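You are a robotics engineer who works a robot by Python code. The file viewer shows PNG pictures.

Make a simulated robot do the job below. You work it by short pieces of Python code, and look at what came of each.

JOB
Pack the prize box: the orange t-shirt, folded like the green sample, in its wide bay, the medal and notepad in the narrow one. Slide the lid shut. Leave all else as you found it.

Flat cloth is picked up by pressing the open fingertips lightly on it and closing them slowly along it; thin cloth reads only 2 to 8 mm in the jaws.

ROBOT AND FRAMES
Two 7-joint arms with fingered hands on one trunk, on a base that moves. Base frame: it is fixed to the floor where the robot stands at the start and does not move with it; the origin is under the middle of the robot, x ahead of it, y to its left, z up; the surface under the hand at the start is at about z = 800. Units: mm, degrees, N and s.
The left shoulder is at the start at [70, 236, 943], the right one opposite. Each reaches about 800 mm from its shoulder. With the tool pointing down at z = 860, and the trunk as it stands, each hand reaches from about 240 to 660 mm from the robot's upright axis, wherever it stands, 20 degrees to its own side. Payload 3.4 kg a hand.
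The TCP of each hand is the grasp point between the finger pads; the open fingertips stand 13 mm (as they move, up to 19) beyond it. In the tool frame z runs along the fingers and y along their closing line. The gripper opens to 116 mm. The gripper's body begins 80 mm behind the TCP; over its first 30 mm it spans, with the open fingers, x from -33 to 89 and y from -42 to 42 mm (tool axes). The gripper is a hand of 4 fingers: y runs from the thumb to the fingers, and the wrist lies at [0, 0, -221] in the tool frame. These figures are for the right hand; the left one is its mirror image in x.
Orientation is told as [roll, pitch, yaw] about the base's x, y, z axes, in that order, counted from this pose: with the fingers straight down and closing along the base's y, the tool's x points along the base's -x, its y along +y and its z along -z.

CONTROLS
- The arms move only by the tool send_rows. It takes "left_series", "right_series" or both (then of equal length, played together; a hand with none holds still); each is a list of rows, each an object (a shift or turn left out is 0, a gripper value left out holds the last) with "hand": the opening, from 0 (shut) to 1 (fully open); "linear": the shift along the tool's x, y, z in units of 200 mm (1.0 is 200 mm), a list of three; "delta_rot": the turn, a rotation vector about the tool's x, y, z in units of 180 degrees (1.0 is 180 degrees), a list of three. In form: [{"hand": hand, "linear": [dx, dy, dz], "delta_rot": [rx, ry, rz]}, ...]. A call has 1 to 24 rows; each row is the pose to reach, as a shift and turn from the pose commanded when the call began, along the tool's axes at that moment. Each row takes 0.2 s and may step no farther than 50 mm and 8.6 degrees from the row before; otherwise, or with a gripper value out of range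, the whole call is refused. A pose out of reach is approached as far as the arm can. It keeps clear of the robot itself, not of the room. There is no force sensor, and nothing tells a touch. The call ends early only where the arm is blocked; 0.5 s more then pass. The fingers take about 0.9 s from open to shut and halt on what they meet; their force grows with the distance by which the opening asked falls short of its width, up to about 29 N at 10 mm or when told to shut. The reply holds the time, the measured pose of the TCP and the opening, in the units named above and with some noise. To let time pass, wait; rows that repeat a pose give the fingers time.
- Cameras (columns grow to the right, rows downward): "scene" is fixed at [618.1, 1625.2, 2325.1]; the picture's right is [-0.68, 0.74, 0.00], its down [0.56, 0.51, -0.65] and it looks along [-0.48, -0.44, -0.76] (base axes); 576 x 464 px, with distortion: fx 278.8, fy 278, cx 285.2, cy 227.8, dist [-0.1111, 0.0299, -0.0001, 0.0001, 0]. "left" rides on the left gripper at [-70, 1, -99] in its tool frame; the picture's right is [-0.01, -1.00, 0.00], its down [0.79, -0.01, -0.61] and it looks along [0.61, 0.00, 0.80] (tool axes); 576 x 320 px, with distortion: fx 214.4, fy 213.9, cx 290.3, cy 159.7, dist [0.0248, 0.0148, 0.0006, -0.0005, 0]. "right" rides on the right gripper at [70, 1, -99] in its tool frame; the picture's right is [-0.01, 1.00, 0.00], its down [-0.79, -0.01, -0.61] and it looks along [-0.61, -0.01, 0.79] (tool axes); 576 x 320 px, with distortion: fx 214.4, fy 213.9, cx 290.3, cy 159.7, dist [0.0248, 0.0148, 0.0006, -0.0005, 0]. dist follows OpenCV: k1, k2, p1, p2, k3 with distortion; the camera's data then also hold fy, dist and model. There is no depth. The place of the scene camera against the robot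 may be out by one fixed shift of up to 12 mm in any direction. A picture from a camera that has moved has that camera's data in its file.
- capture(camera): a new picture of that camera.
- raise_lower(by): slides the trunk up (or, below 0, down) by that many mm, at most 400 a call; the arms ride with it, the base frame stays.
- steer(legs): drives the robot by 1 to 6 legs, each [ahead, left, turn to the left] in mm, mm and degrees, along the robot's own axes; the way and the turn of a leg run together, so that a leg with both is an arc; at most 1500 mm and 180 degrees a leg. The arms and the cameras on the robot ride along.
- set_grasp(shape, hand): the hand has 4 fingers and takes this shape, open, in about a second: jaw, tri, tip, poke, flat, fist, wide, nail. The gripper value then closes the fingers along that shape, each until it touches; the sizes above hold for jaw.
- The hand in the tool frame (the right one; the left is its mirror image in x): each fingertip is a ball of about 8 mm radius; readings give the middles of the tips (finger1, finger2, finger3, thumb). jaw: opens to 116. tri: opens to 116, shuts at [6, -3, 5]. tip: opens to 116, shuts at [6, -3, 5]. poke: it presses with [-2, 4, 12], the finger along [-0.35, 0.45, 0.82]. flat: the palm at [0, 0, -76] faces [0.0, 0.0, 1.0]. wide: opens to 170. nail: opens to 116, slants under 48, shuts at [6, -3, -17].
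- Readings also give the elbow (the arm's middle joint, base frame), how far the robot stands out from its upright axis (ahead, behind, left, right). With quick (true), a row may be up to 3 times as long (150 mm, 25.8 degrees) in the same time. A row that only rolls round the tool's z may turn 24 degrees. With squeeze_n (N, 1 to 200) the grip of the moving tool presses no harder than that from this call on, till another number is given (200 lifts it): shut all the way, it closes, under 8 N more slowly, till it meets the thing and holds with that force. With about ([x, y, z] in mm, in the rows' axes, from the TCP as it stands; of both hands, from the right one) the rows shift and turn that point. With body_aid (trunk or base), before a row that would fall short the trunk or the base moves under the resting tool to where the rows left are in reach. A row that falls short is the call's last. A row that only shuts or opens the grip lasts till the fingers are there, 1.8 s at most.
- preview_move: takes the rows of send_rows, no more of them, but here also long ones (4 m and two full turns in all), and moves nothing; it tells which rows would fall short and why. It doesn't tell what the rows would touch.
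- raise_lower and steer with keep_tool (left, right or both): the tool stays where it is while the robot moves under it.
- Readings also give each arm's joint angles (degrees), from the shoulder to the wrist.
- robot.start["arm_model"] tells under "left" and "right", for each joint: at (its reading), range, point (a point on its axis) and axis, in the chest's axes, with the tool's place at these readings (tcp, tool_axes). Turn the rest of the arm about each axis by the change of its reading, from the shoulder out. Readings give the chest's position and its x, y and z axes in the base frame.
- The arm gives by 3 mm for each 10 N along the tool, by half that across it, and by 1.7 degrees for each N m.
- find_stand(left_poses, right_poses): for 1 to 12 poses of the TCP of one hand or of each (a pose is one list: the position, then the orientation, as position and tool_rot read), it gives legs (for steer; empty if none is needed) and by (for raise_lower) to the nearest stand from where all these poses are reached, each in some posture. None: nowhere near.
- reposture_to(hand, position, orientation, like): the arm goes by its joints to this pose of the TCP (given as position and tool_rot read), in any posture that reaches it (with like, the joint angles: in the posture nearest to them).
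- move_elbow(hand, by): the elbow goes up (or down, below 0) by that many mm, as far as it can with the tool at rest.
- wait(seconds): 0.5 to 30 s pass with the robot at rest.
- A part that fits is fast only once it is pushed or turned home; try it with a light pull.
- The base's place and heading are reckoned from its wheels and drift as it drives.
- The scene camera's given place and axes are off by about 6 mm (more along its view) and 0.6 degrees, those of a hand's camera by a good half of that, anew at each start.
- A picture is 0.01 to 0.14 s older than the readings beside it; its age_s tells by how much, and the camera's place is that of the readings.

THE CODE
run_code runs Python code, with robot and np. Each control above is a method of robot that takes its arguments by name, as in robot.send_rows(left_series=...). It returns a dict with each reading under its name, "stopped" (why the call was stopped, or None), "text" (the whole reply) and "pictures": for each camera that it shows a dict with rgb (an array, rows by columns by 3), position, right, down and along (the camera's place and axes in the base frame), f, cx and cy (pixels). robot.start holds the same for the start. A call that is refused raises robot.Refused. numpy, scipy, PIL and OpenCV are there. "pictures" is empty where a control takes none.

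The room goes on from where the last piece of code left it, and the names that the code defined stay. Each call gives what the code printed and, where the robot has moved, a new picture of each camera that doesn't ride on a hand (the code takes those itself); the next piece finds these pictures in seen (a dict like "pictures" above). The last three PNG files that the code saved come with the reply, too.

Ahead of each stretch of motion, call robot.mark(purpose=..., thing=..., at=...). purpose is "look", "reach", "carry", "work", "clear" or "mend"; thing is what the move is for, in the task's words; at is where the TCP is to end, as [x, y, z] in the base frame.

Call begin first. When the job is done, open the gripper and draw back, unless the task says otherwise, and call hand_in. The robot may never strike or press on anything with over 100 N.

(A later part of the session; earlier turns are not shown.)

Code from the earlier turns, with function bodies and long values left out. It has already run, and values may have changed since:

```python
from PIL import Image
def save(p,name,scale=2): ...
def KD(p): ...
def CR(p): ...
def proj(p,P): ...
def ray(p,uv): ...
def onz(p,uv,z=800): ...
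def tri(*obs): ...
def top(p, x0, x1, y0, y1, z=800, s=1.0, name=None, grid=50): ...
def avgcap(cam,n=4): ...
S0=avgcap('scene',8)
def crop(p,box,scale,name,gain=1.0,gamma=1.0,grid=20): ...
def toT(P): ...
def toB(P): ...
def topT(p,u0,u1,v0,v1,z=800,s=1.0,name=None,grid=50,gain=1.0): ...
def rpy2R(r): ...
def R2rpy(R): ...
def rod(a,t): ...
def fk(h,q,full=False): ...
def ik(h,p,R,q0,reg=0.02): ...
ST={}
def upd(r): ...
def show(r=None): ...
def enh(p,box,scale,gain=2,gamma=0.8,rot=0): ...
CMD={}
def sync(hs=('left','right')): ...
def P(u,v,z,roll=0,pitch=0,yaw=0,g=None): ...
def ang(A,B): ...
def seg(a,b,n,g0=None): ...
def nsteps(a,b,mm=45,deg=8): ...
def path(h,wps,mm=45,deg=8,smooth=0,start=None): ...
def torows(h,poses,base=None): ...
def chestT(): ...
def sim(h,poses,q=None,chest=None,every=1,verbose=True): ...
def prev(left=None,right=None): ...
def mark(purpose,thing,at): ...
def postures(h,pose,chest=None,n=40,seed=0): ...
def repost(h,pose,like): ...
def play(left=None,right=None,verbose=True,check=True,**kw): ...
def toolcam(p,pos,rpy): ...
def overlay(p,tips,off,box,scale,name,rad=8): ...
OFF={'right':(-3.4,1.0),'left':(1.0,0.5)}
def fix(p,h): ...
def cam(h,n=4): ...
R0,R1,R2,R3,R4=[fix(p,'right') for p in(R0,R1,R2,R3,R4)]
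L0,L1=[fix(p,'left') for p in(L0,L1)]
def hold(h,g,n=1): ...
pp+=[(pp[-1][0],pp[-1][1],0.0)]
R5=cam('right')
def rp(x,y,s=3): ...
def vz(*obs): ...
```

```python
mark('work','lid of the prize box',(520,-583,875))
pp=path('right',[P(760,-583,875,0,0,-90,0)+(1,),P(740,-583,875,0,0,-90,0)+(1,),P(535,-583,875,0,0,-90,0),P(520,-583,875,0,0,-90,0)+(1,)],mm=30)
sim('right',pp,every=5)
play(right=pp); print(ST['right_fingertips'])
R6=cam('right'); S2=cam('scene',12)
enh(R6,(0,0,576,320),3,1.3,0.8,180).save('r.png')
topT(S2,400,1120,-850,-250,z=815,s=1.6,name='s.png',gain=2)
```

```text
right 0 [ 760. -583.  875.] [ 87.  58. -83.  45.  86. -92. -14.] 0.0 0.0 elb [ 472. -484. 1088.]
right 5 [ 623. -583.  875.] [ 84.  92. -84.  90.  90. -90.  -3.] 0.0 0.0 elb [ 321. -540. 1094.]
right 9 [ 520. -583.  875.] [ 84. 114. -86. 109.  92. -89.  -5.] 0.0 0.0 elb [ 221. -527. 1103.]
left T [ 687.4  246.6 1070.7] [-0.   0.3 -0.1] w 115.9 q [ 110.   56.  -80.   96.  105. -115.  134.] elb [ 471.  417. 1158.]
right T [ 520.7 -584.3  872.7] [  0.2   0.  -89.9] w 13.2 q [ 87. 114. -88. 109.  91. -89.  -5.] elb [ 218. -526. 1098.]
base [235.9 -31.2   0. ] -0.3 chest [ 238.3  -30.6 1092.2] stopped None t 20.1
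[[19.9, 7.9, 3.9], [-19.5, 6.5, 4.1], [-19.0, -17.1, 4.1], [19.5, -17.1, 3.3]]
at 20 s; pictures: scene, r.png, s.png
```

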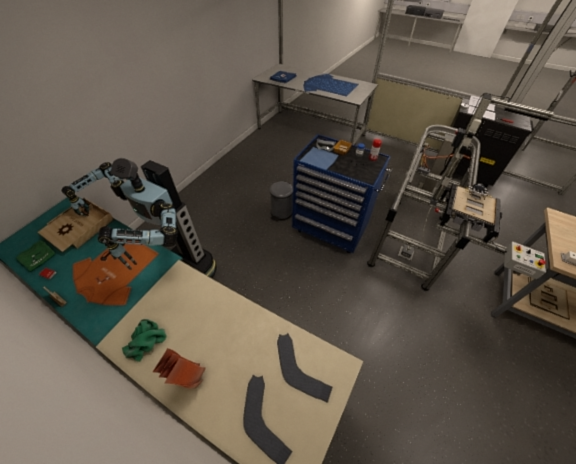

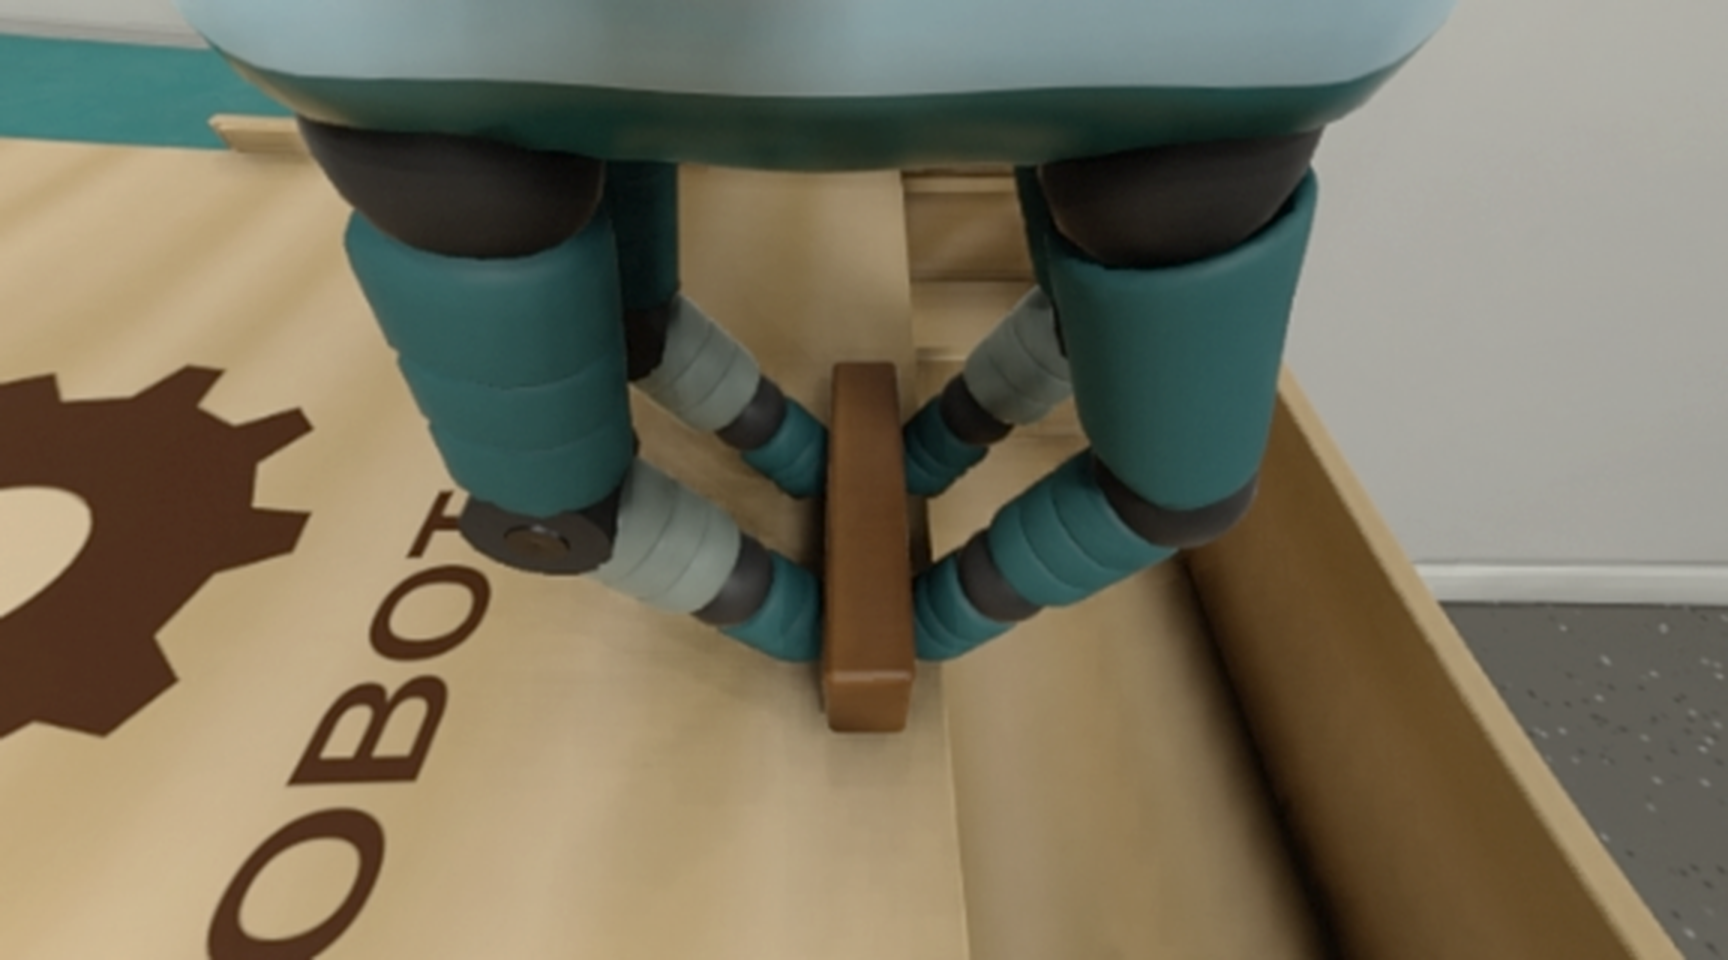

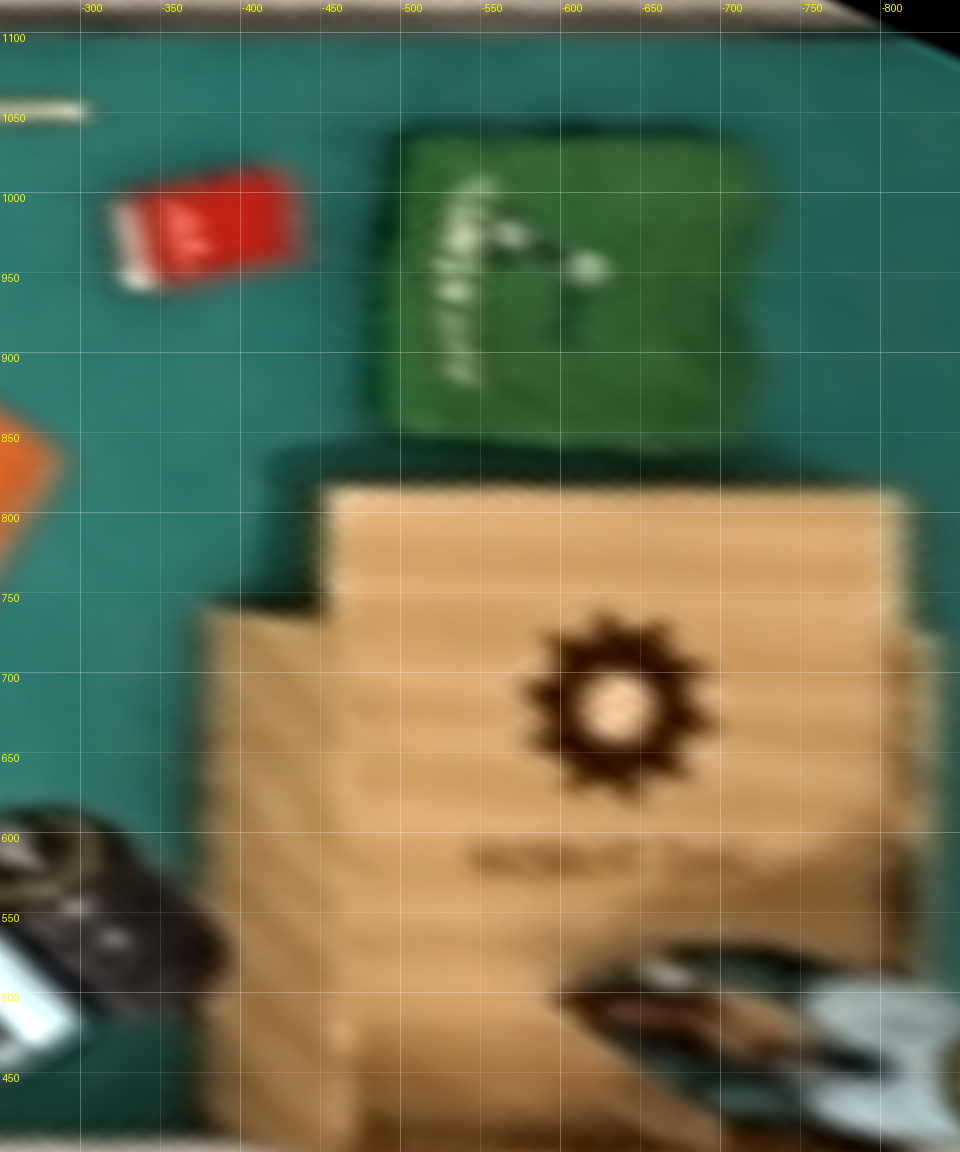

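```python
mark('look','green sample',(800,-545,960))
pp=[P(520,-583,873,0,0,-90,0.35)]+path('right',[P(525,-583,910,0,0,-90,0.5)+(1,),P(800,-545,965,0,-8,-15,1.0)],start=P(520,-583,873,0,0,-90))
play(right=pp)
R7=cam('right',8); S3=cam('scene',8)
enh(R7,(0,0,576,320),3,1.5,0.8,180).save('r.png')
topT(R7,700,1100,-800,-300,z=815,s=2.6,name='r0.png',gain=2,grid=50)
```

```text
left T [ 686.8  247.5 1070.6] [-0.   0.2 -0.1] w 115.9 q [ 110.   56.  -80.   96.  105. -115.  134.] elb [ 470.  419. 1158.]
right T [ 800.  -545.2  965.1] [ -0.2  -8.  -15.1] w 115.9 q [ 95.  57. -77.  52.  80. -97. -81.] elb [ 477. -480. 1113.]
base [235.9 -31.2   0. ] -0.3 chest [ 238.8  -29.5 1093. ] stopped None t 23.8
at 24 s; pictures: scene, r.png, r0.png
```

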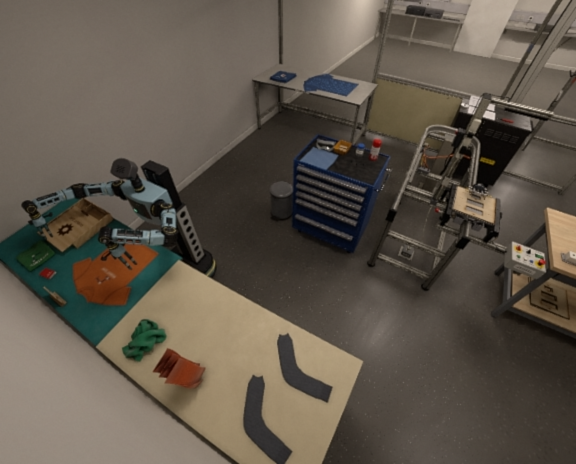

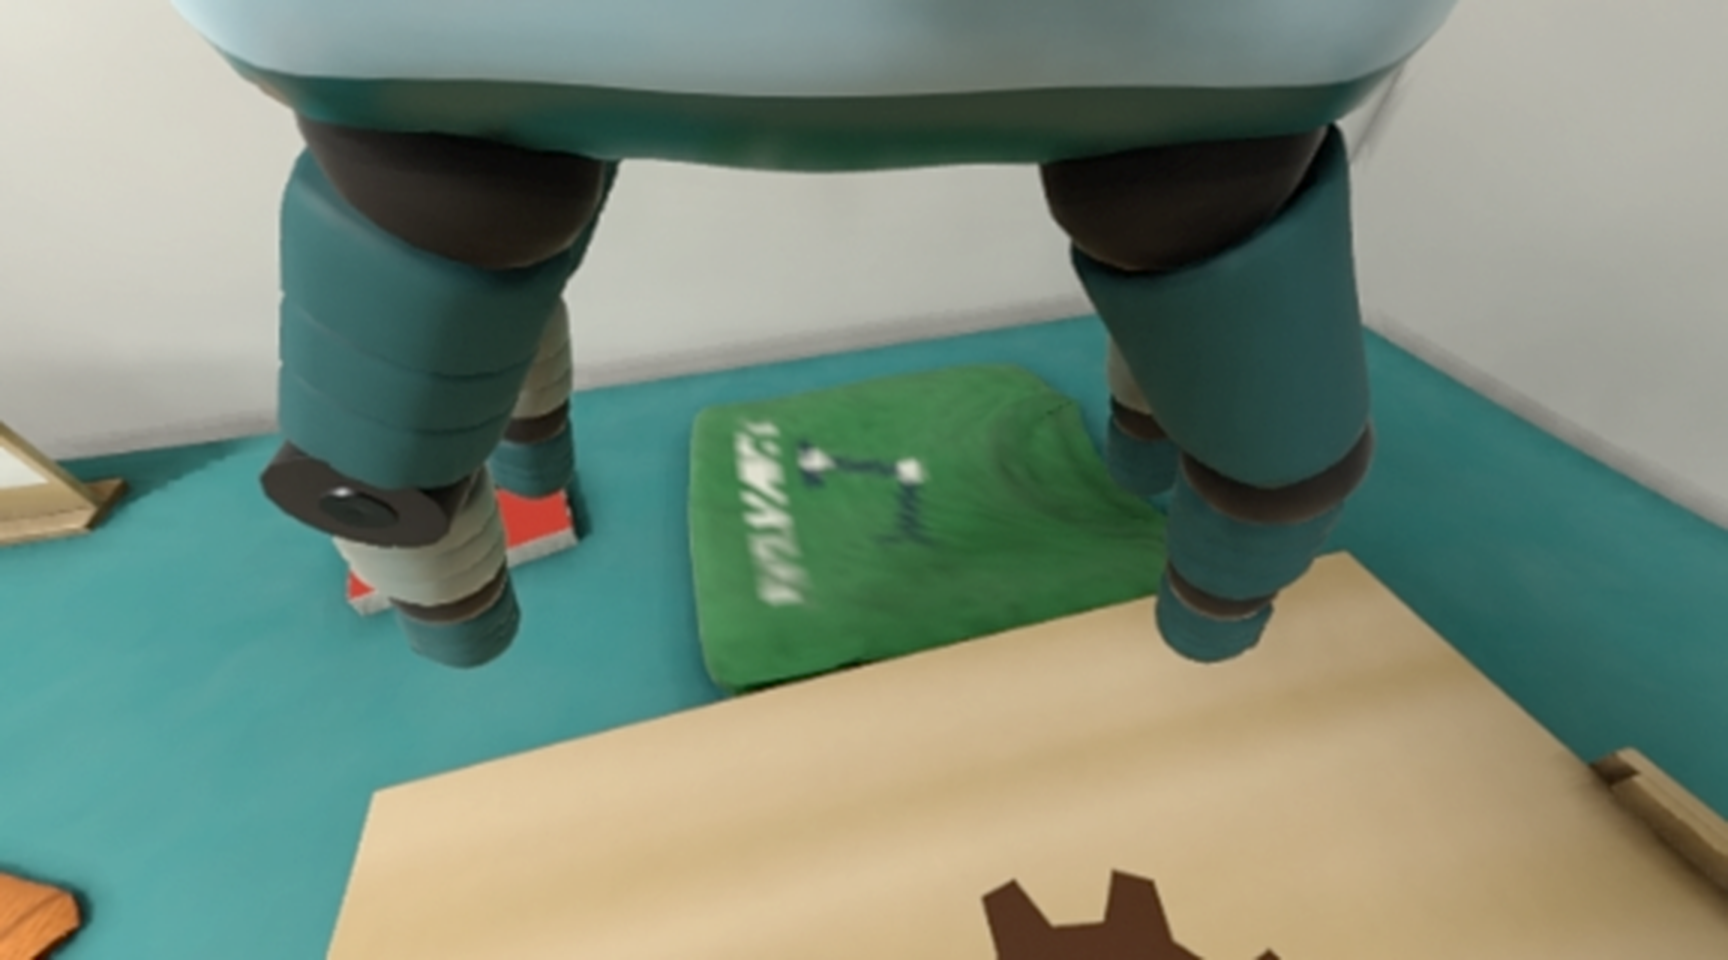

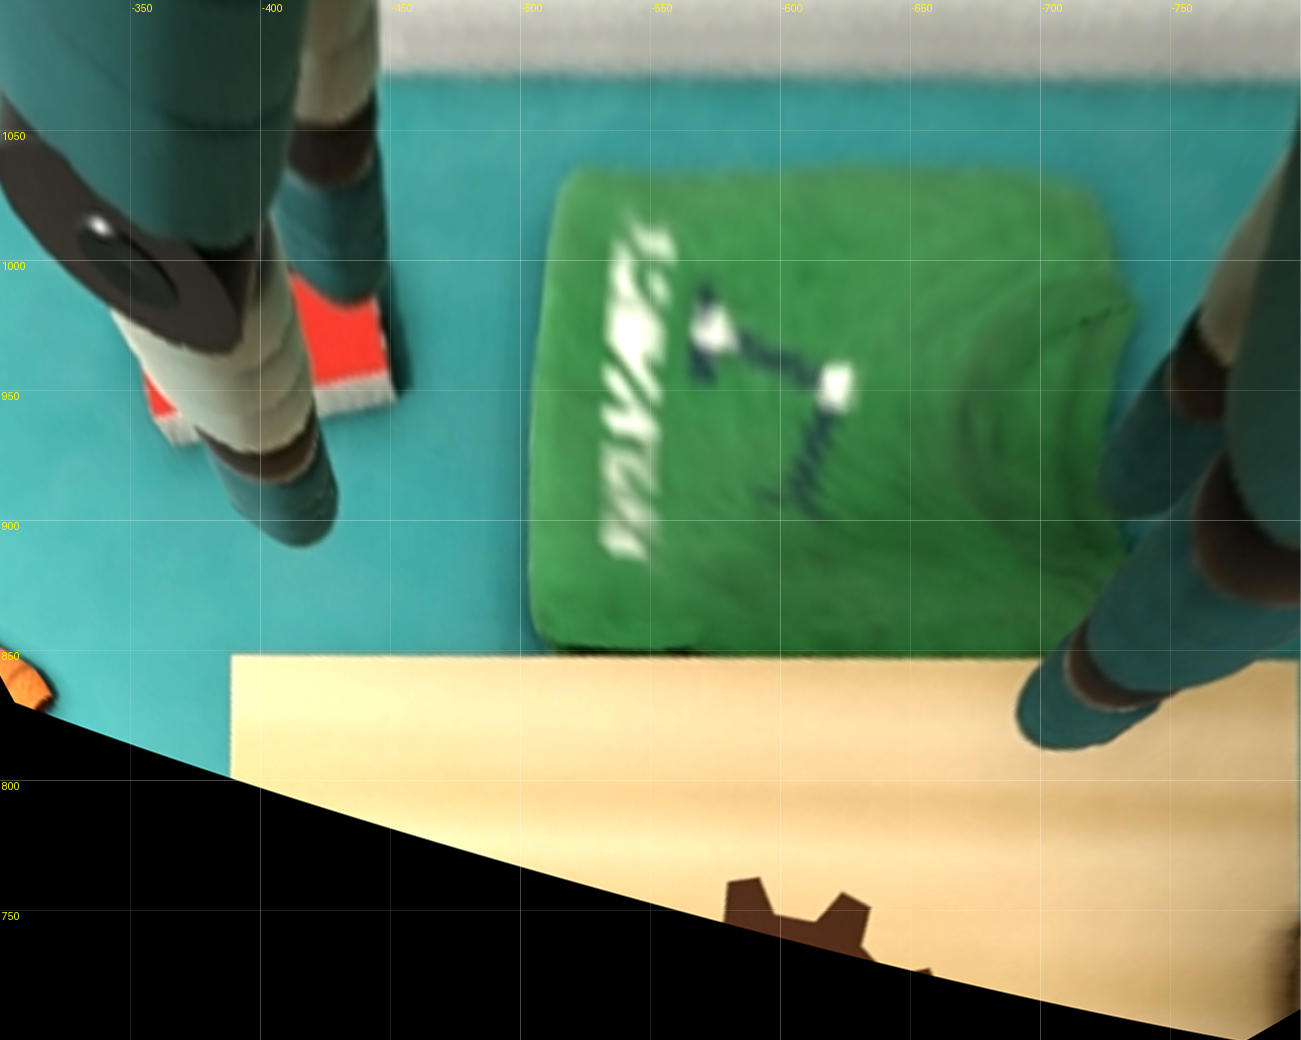

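```python
print('sample elbow',toT(tri((R7,rp(910,469)),(S3,proj(S3,toB([953,-617,815]))[0]))[0]))
a=enh(R2,(380,70,576,140),8,1.3,0.9,180); b=enh(R3,(130,0,300,130),8,1.3,0.9,180)
W=Image.new('RGB',(1568,1600)); W.paste(a,(0,0)); W.paste(b,(0,560)); W.save('r.png')
topT(R1,560,1000,-340,300,z=802,s=2.2,name='r0.png',gain=1.4,grid=50)
topT(S3,380,1120,-850,330,z=800,s=1.2,name='s.png',gain=1.8)
```

```text
sample elbow [ 953.60918897 -622.0067904   812.6813219 ]
at 24 s; pictures: r.png, r0.png, s.png
```

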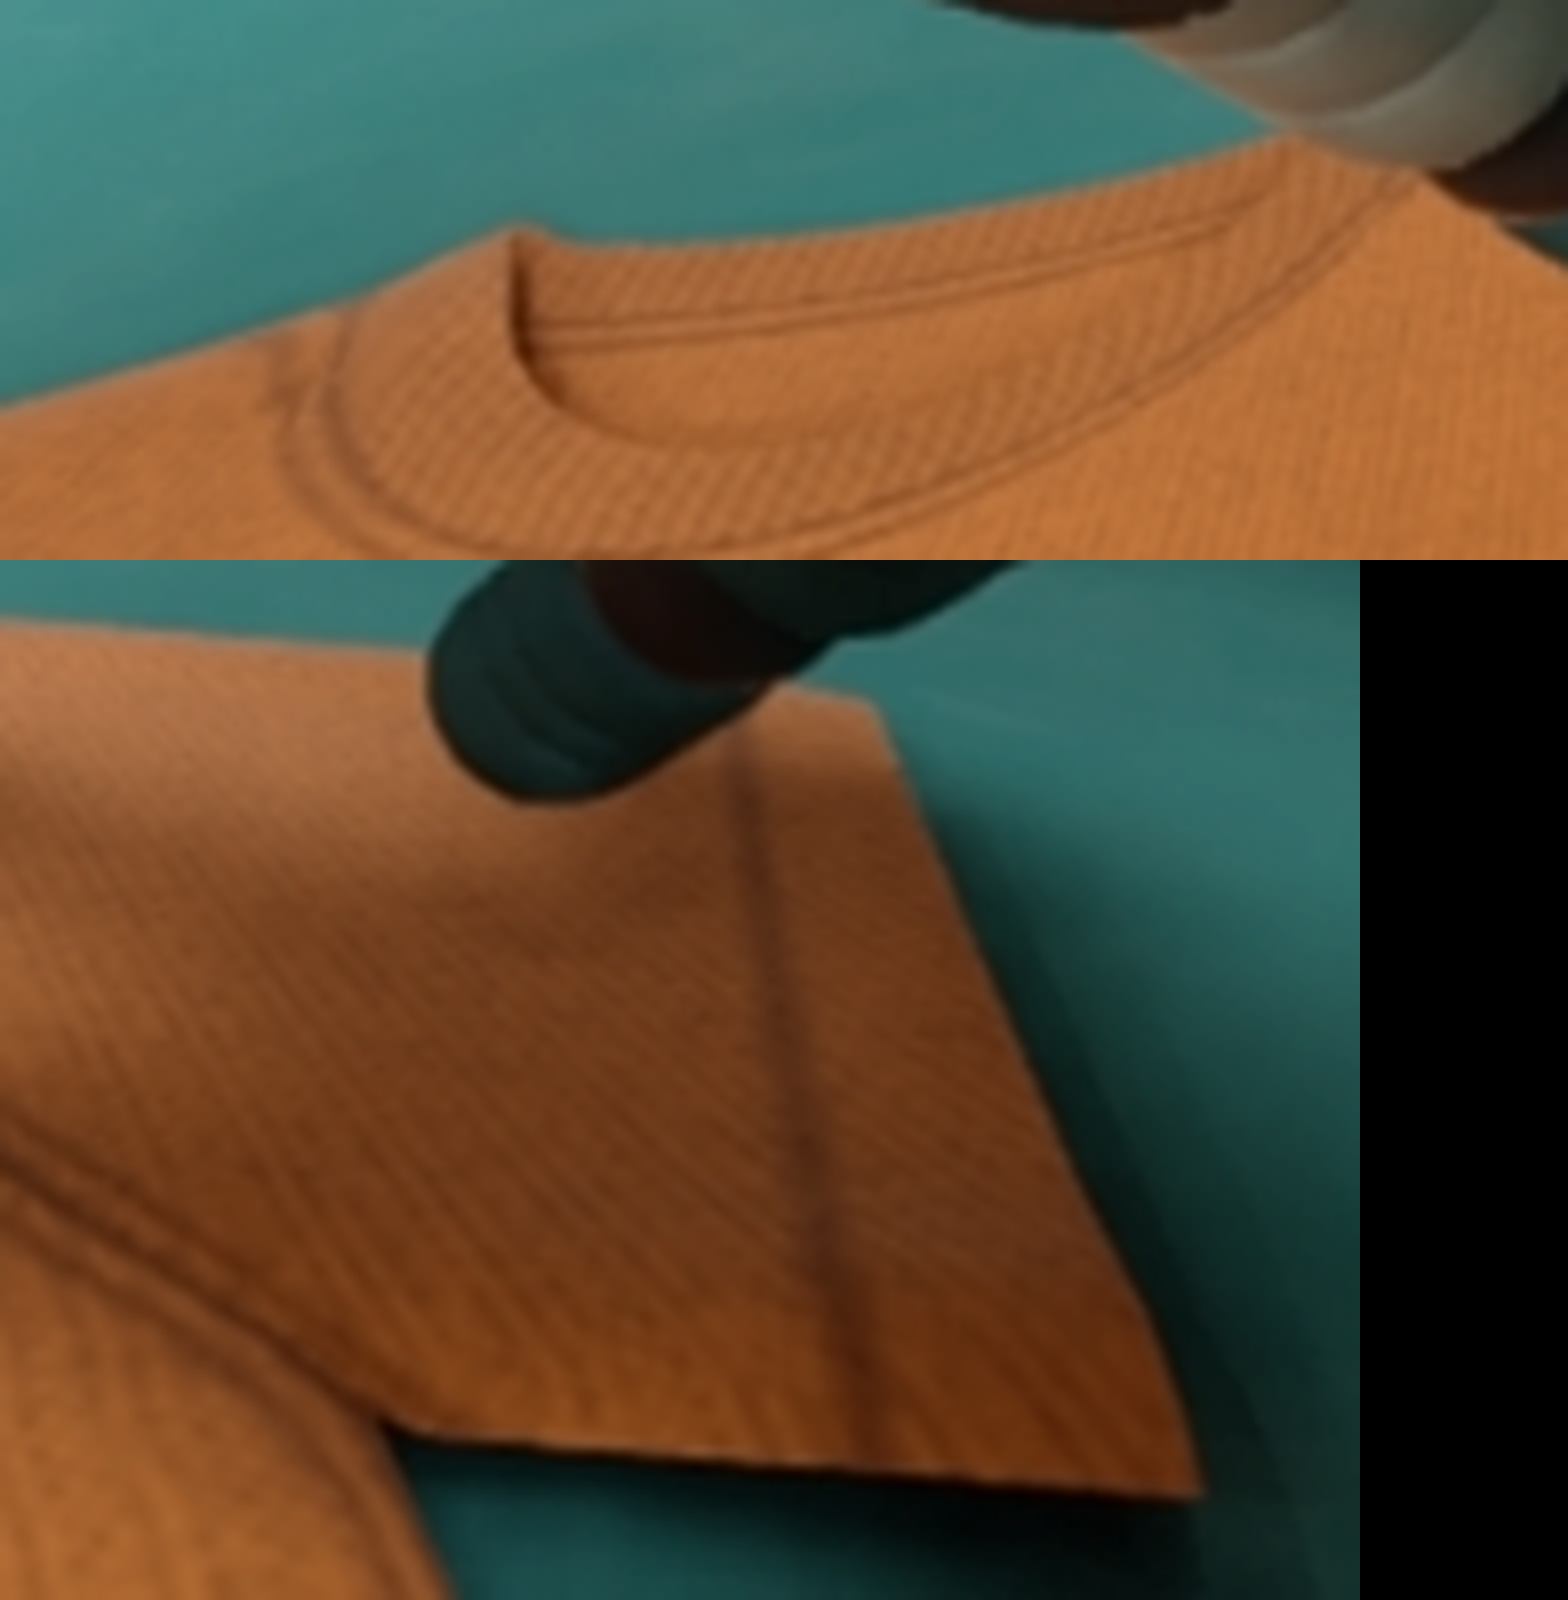

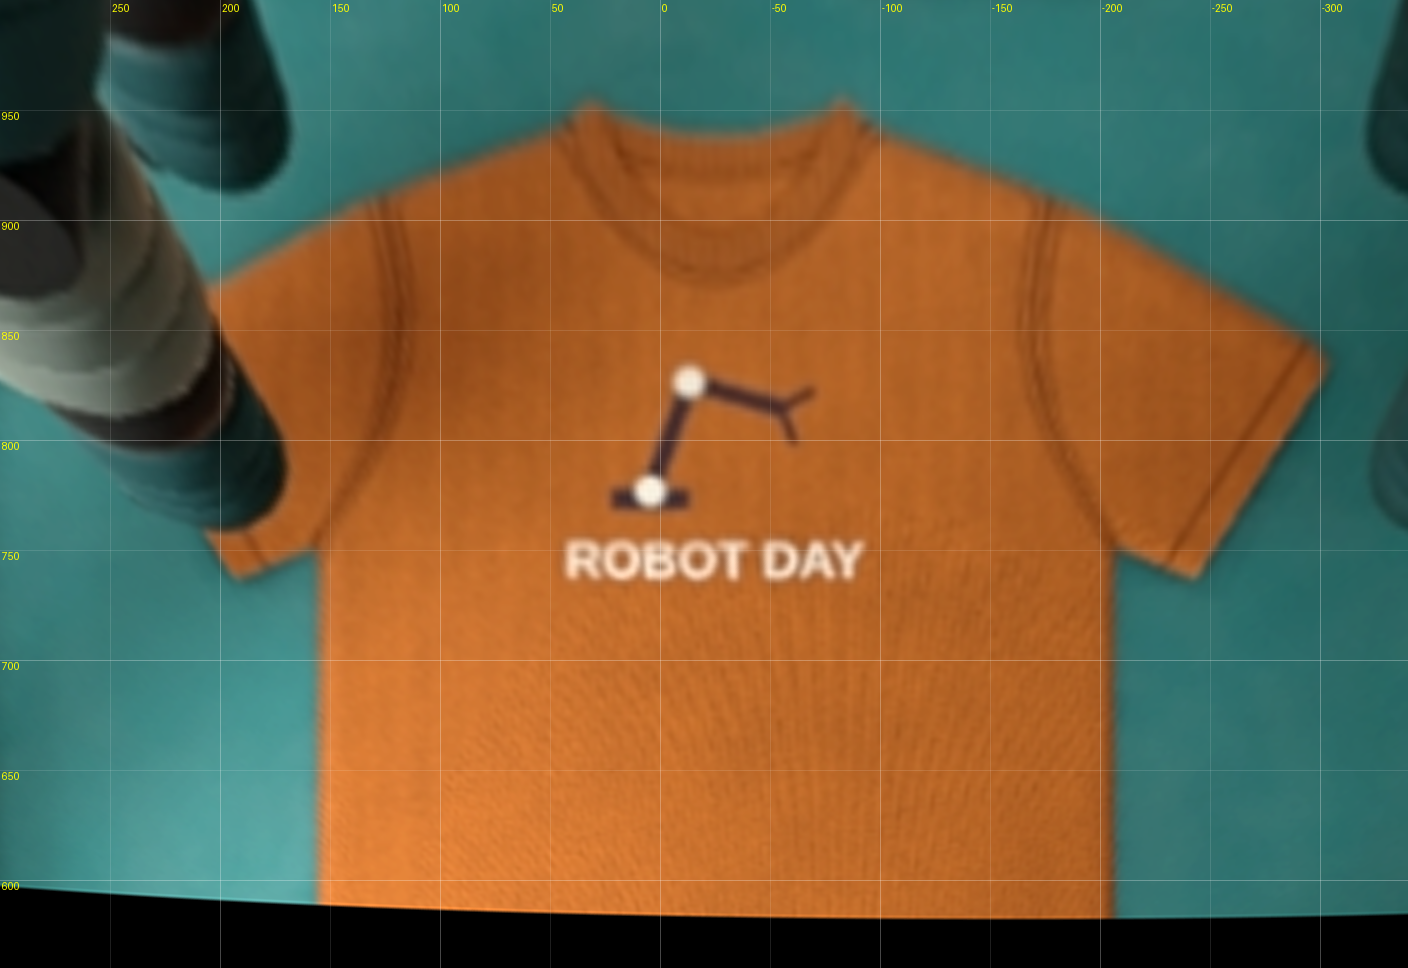

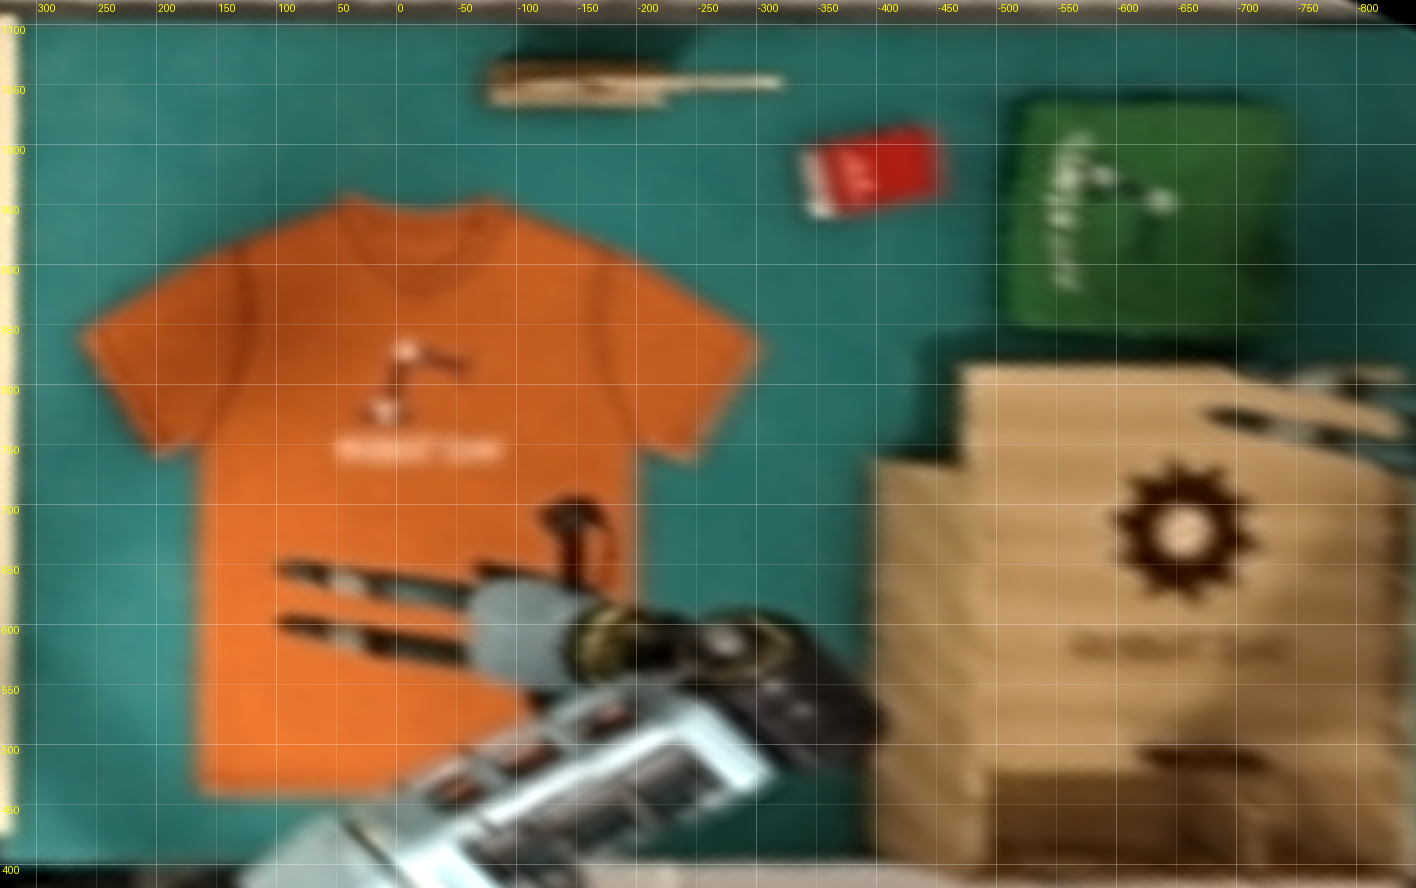

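```python
mark('reach','lid of the prize box',(516,-578,876))
pp=path('right',[P(530,-578,918,0,0,-88,0.36),P(516,-578,895,0,0,-90,0.34)+(1,),P(516,-578,876,0,0,-90,0.3)+(1,)],mm=45)
play(right=pp)
R8=cam('right'); print(ST['right_fingertips'])
enh(R8,(0,0,576,320),2,1.3,0.8,180).save('r0.png')
mark('work','lid of the prize box',(741,-578,876))
pp=path('right',[P(532,-578,876,0,0,-90)+(1,),P(725,-578,876,0,0,-90),P(741,-578,876,0,0,-90)+(1,)],mm=30)
play(right=pp); print(ST['right_fingertips'])
R9=cam('right'); S4=cam('scene',8)
enh(R9,(0,0,576,320),2,1.3,0.8,180).save('r.png')
topT(S4,380,1120,-850,-250,z=800,s=1.2,name='s.png',gain=1.8)
```

```text
left T [ 686.7  247.3 1070.6] [-0.   0.3 -0.2] w 115.9 q [ 110.   56.  -80.   96.  105. -115.  134.] elb [ 471.  417. 1158.]
right T [ 515.7 -578.4  875.9] [ -0.1   0.1 -90.1] w 33.6 q [ 86. 115. -86. 111.  92. -89.  -5.] elb [ 214. -524. 1101.]
base [235.9 -31.2   0. ] -0.3 chest [ 237.6  -29.7 1092. ] stopped None t 26.7
[[19.6, 22.9, 4.2], [-19.1, 23.5, 2.8], [-19.2, -23.2, 4.1], [17.7, -24.1, 4.3]]
left T [ 686.3  247.3 1070.9] [ 0.   0.2 -0.2] w 115.9 q [ 110.   56.  -80.   96.  105. -115.  134.] elb [ 470.  418. 1158.]
right T [ 740.4 -578.1  876. ] [ -0.1   0.2 -90. ] w 35.0 q [ 88.  66. -86.  57.  88. -92.  -9.] elb [ 443. -504. 1091.]
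base [235.9 -31.2   0. ] -0.3 chest [ 238.3  -29.7 1093.1] stopped None t 29.2
[[19.1, 25.9, 3.8], [-19.5, 25.2, 5.2], [-19.0, -24.3, 3.7], [19.2, -24.8, 5.0]]
at 29 s; pictures: scene, r0.png, r.png, s.png
```

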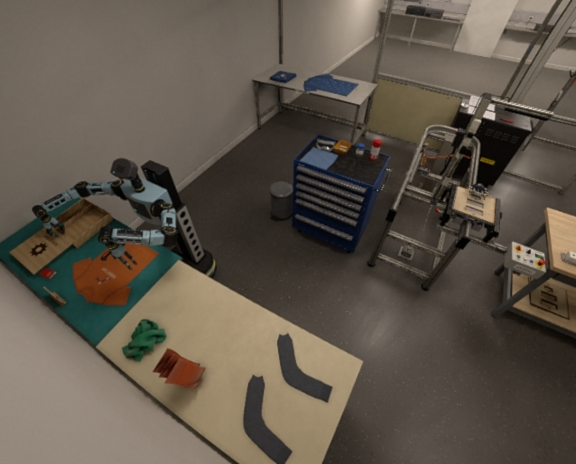

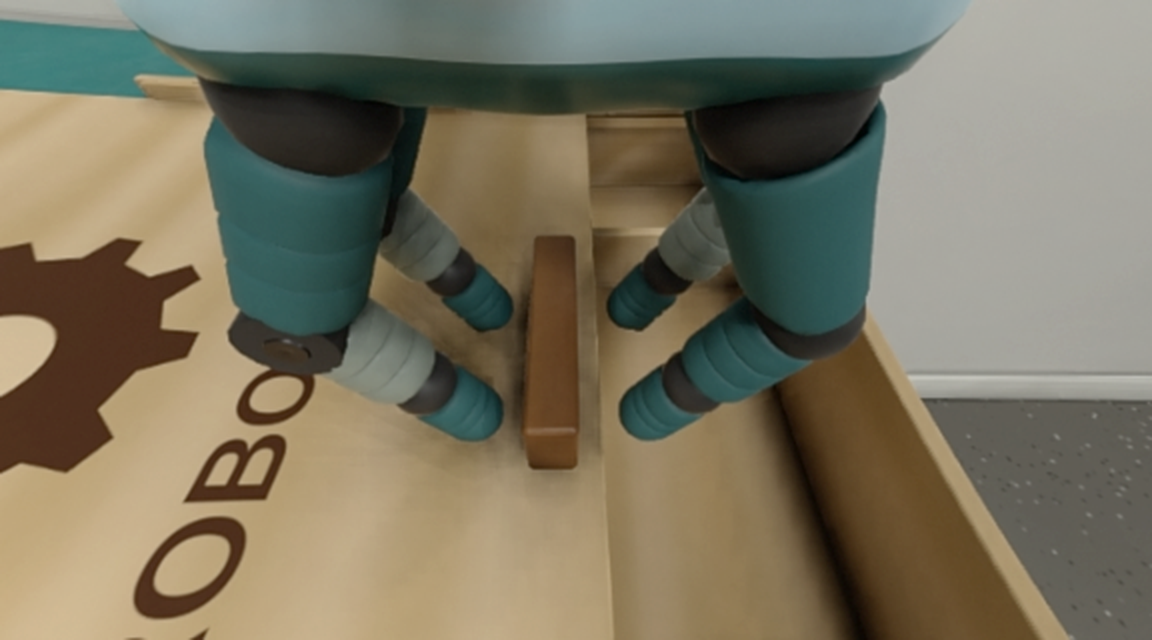

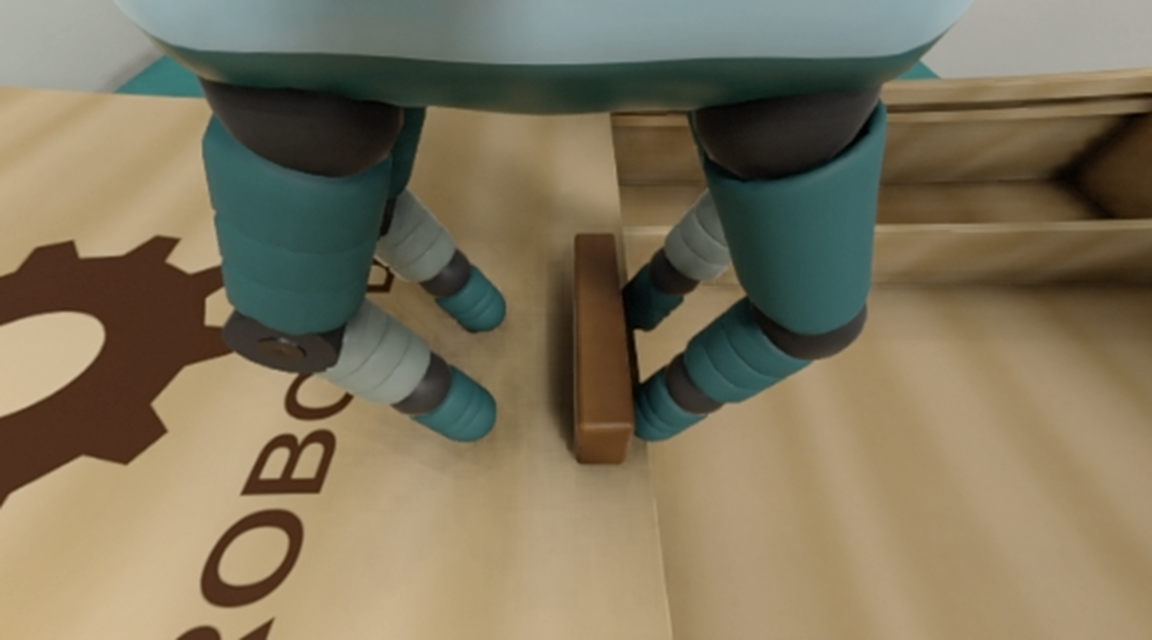

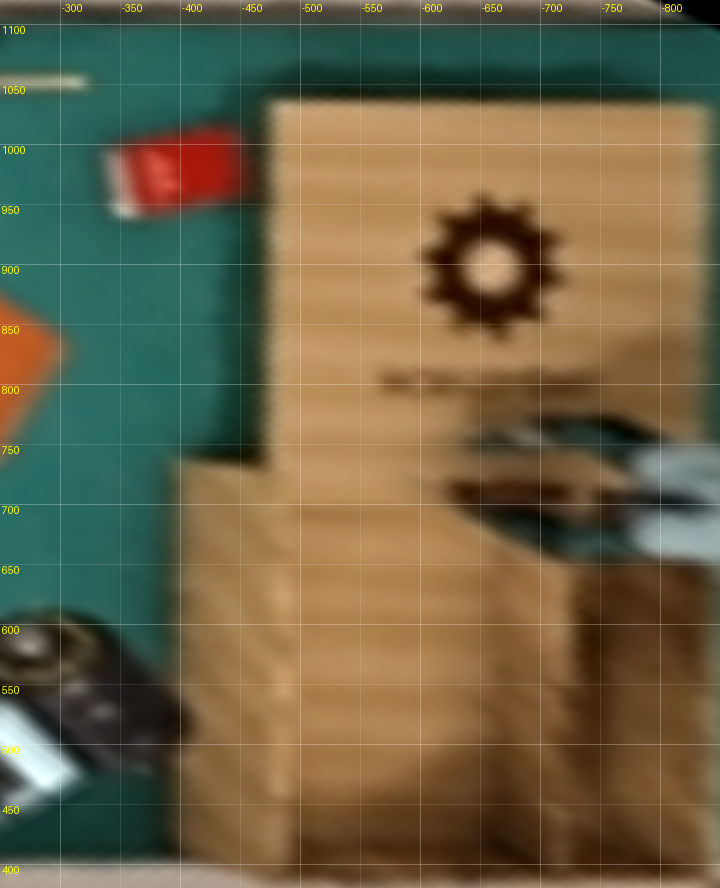

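```python
mark('mend','prize box',(779,-578,876))
play(right=path('right',[P(753,-578,876,0,0,-90)],mm=6)); print(ST['right_fingertips'])
R10=cam('right'); S5=cam('scene',8)
enh(R10,(0,0,576,320),2,1.3,0.8,180).save('r.png')
a=topT(R9,400,800,-800,-560,z=806,s=2,gain=1.8,grid=20); b=topT(R10,400,800,-800,-560,z=806,s=2,gain=1.8,grid=20); c_=topT(R4,400,800,-800,-560,z=806,s=2,gain=1.8,grid=20)
W=Image.new('RGB',(1440,800)); W.paste(c_,(0,0)); W.paste(a,(480,0)); W.paste(b,(960,0)); W.save('r0.png')
topT(S5,380,1120,-850,-250,z=800,s=1.2,name='s.png',gain=1.8)
```

```text
left T [ 686.3  247.2 1070.9] [ 0.   0.2 -0.2] w 115.9 q [ 110.   56.  -80.   96.  105. -115.  134.] elb [ 470.  418. 1158.]
right T [ 752.1 -578.1  876.3] [ -0.1   0.1 -90. ] w 35.3 q [ 88.  62. -86.  52.  88. -92. -10.] elb [ 457. -495. 1091.]
base [235.9 -31.2   0. ] -0.3 chest [ 238.1  -29.7 1093.2] stopped None t 30.2
[[19.1, 25.9, 3.8], [-19.5, 25.2, 5.2], [-18.5, -26.2, 4.5], [19.0, -25.7, 4.5]]
at 30 s; pictures: scene, r.png, r0.png, s.png
```

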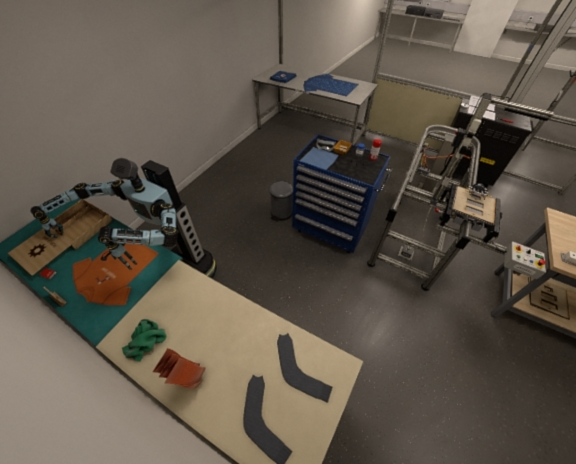

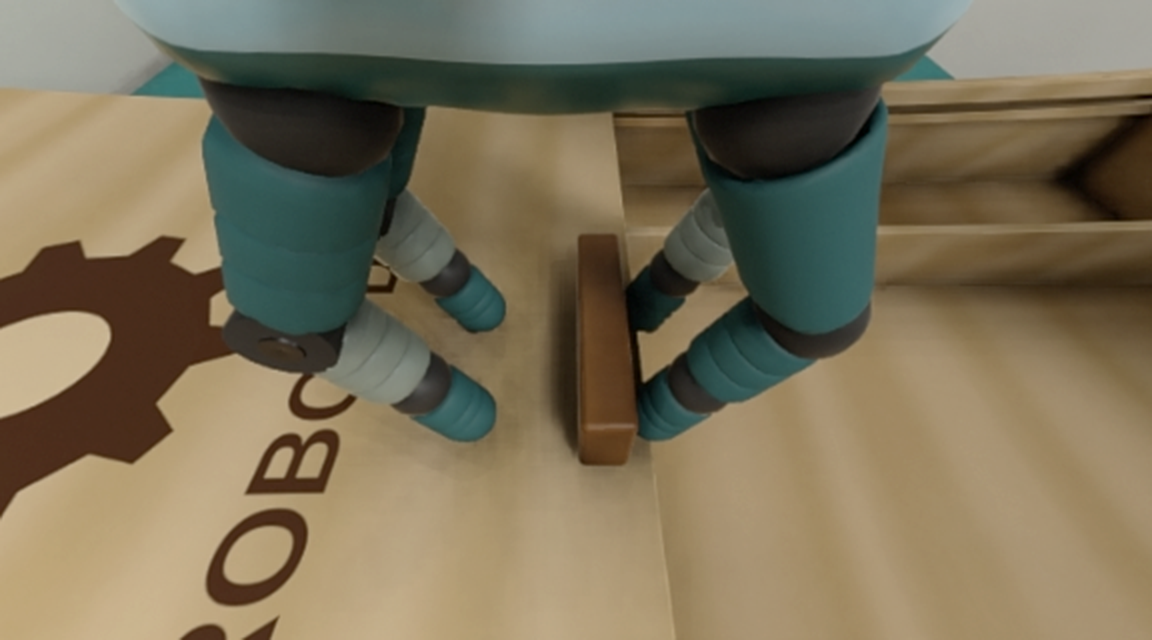

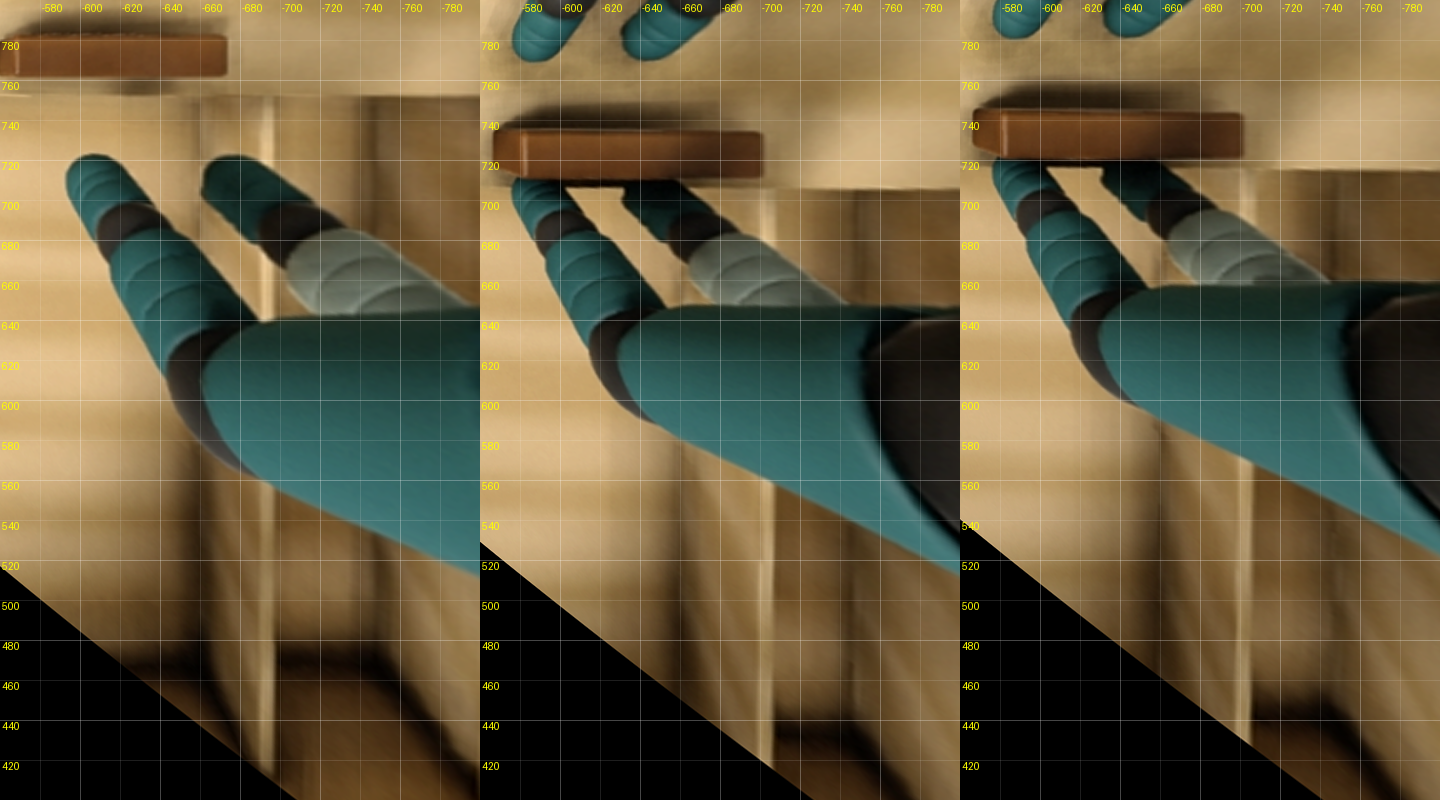

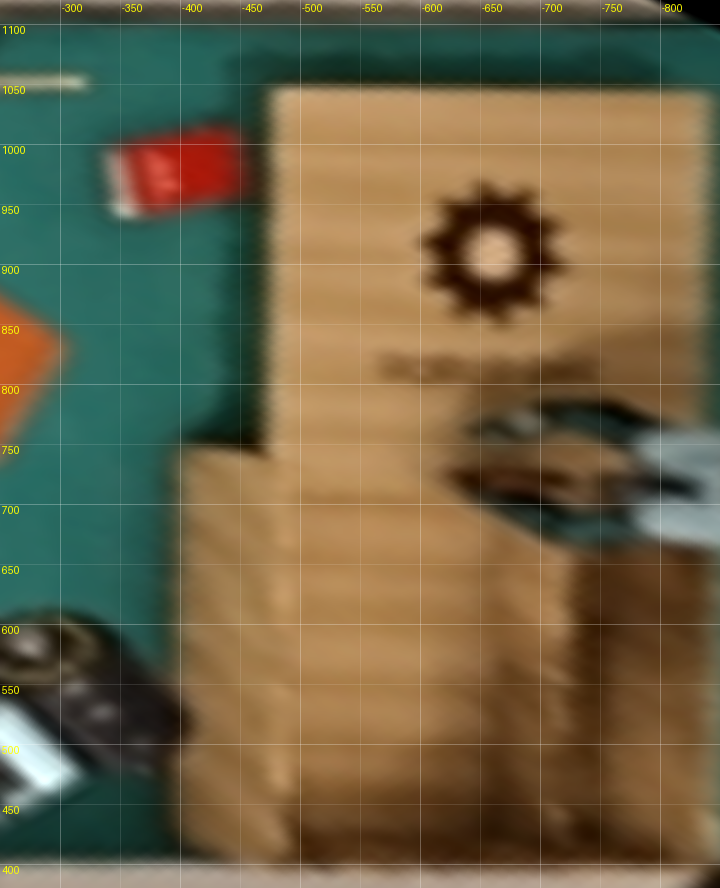

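```python
play(right=path('right',[P(780,-578,876,0,0,-90)],mm=9)); print(ST['right_fingertips'])
R11=cam('right'); S6=cam('scene',8)
W=Image.new('RGB',(1440,890)); W.paste(topT(S0,380,1120,-850,-250,z=800,s=1.2,gain=1.8),(0,0)); W.paste(topT(S6,380,1120,-850,-250,z=800,s=1.2,gain=1.8),(720,0)); W.save('s.png')
topT(L1,400,800,-260,340,z=802,s=2.2,name='l.png',gain=1.3)
```

```text
left T [ 686.5  247.5 1070.8] [ 0.   0.2 -0.2] w 115.9 q [ 110.   56.  -80.   96.  105. -115.  134.] elb [ 470.  419. 1159.]
right T [ 779.5 -578.6  876.5] [ -0.1   0.2 -90.1] w 34.7 q [ 89.  52. -85.  36.  87. -92. -16.] elb [ 495. -465. 1092.]
base [235.9 -31.2   0. ] -0.3 chest [ 238.4  -29.5 1093.2] stopped None t 31.5
[[19.1, 25.9, 3.8], [-19.5, 25.2, 5.2], [-19.1, -25.0, 5.6], [19.3, -24.6, 3.9]]
at 31 s; pictures: scene, s.png, l.png
```

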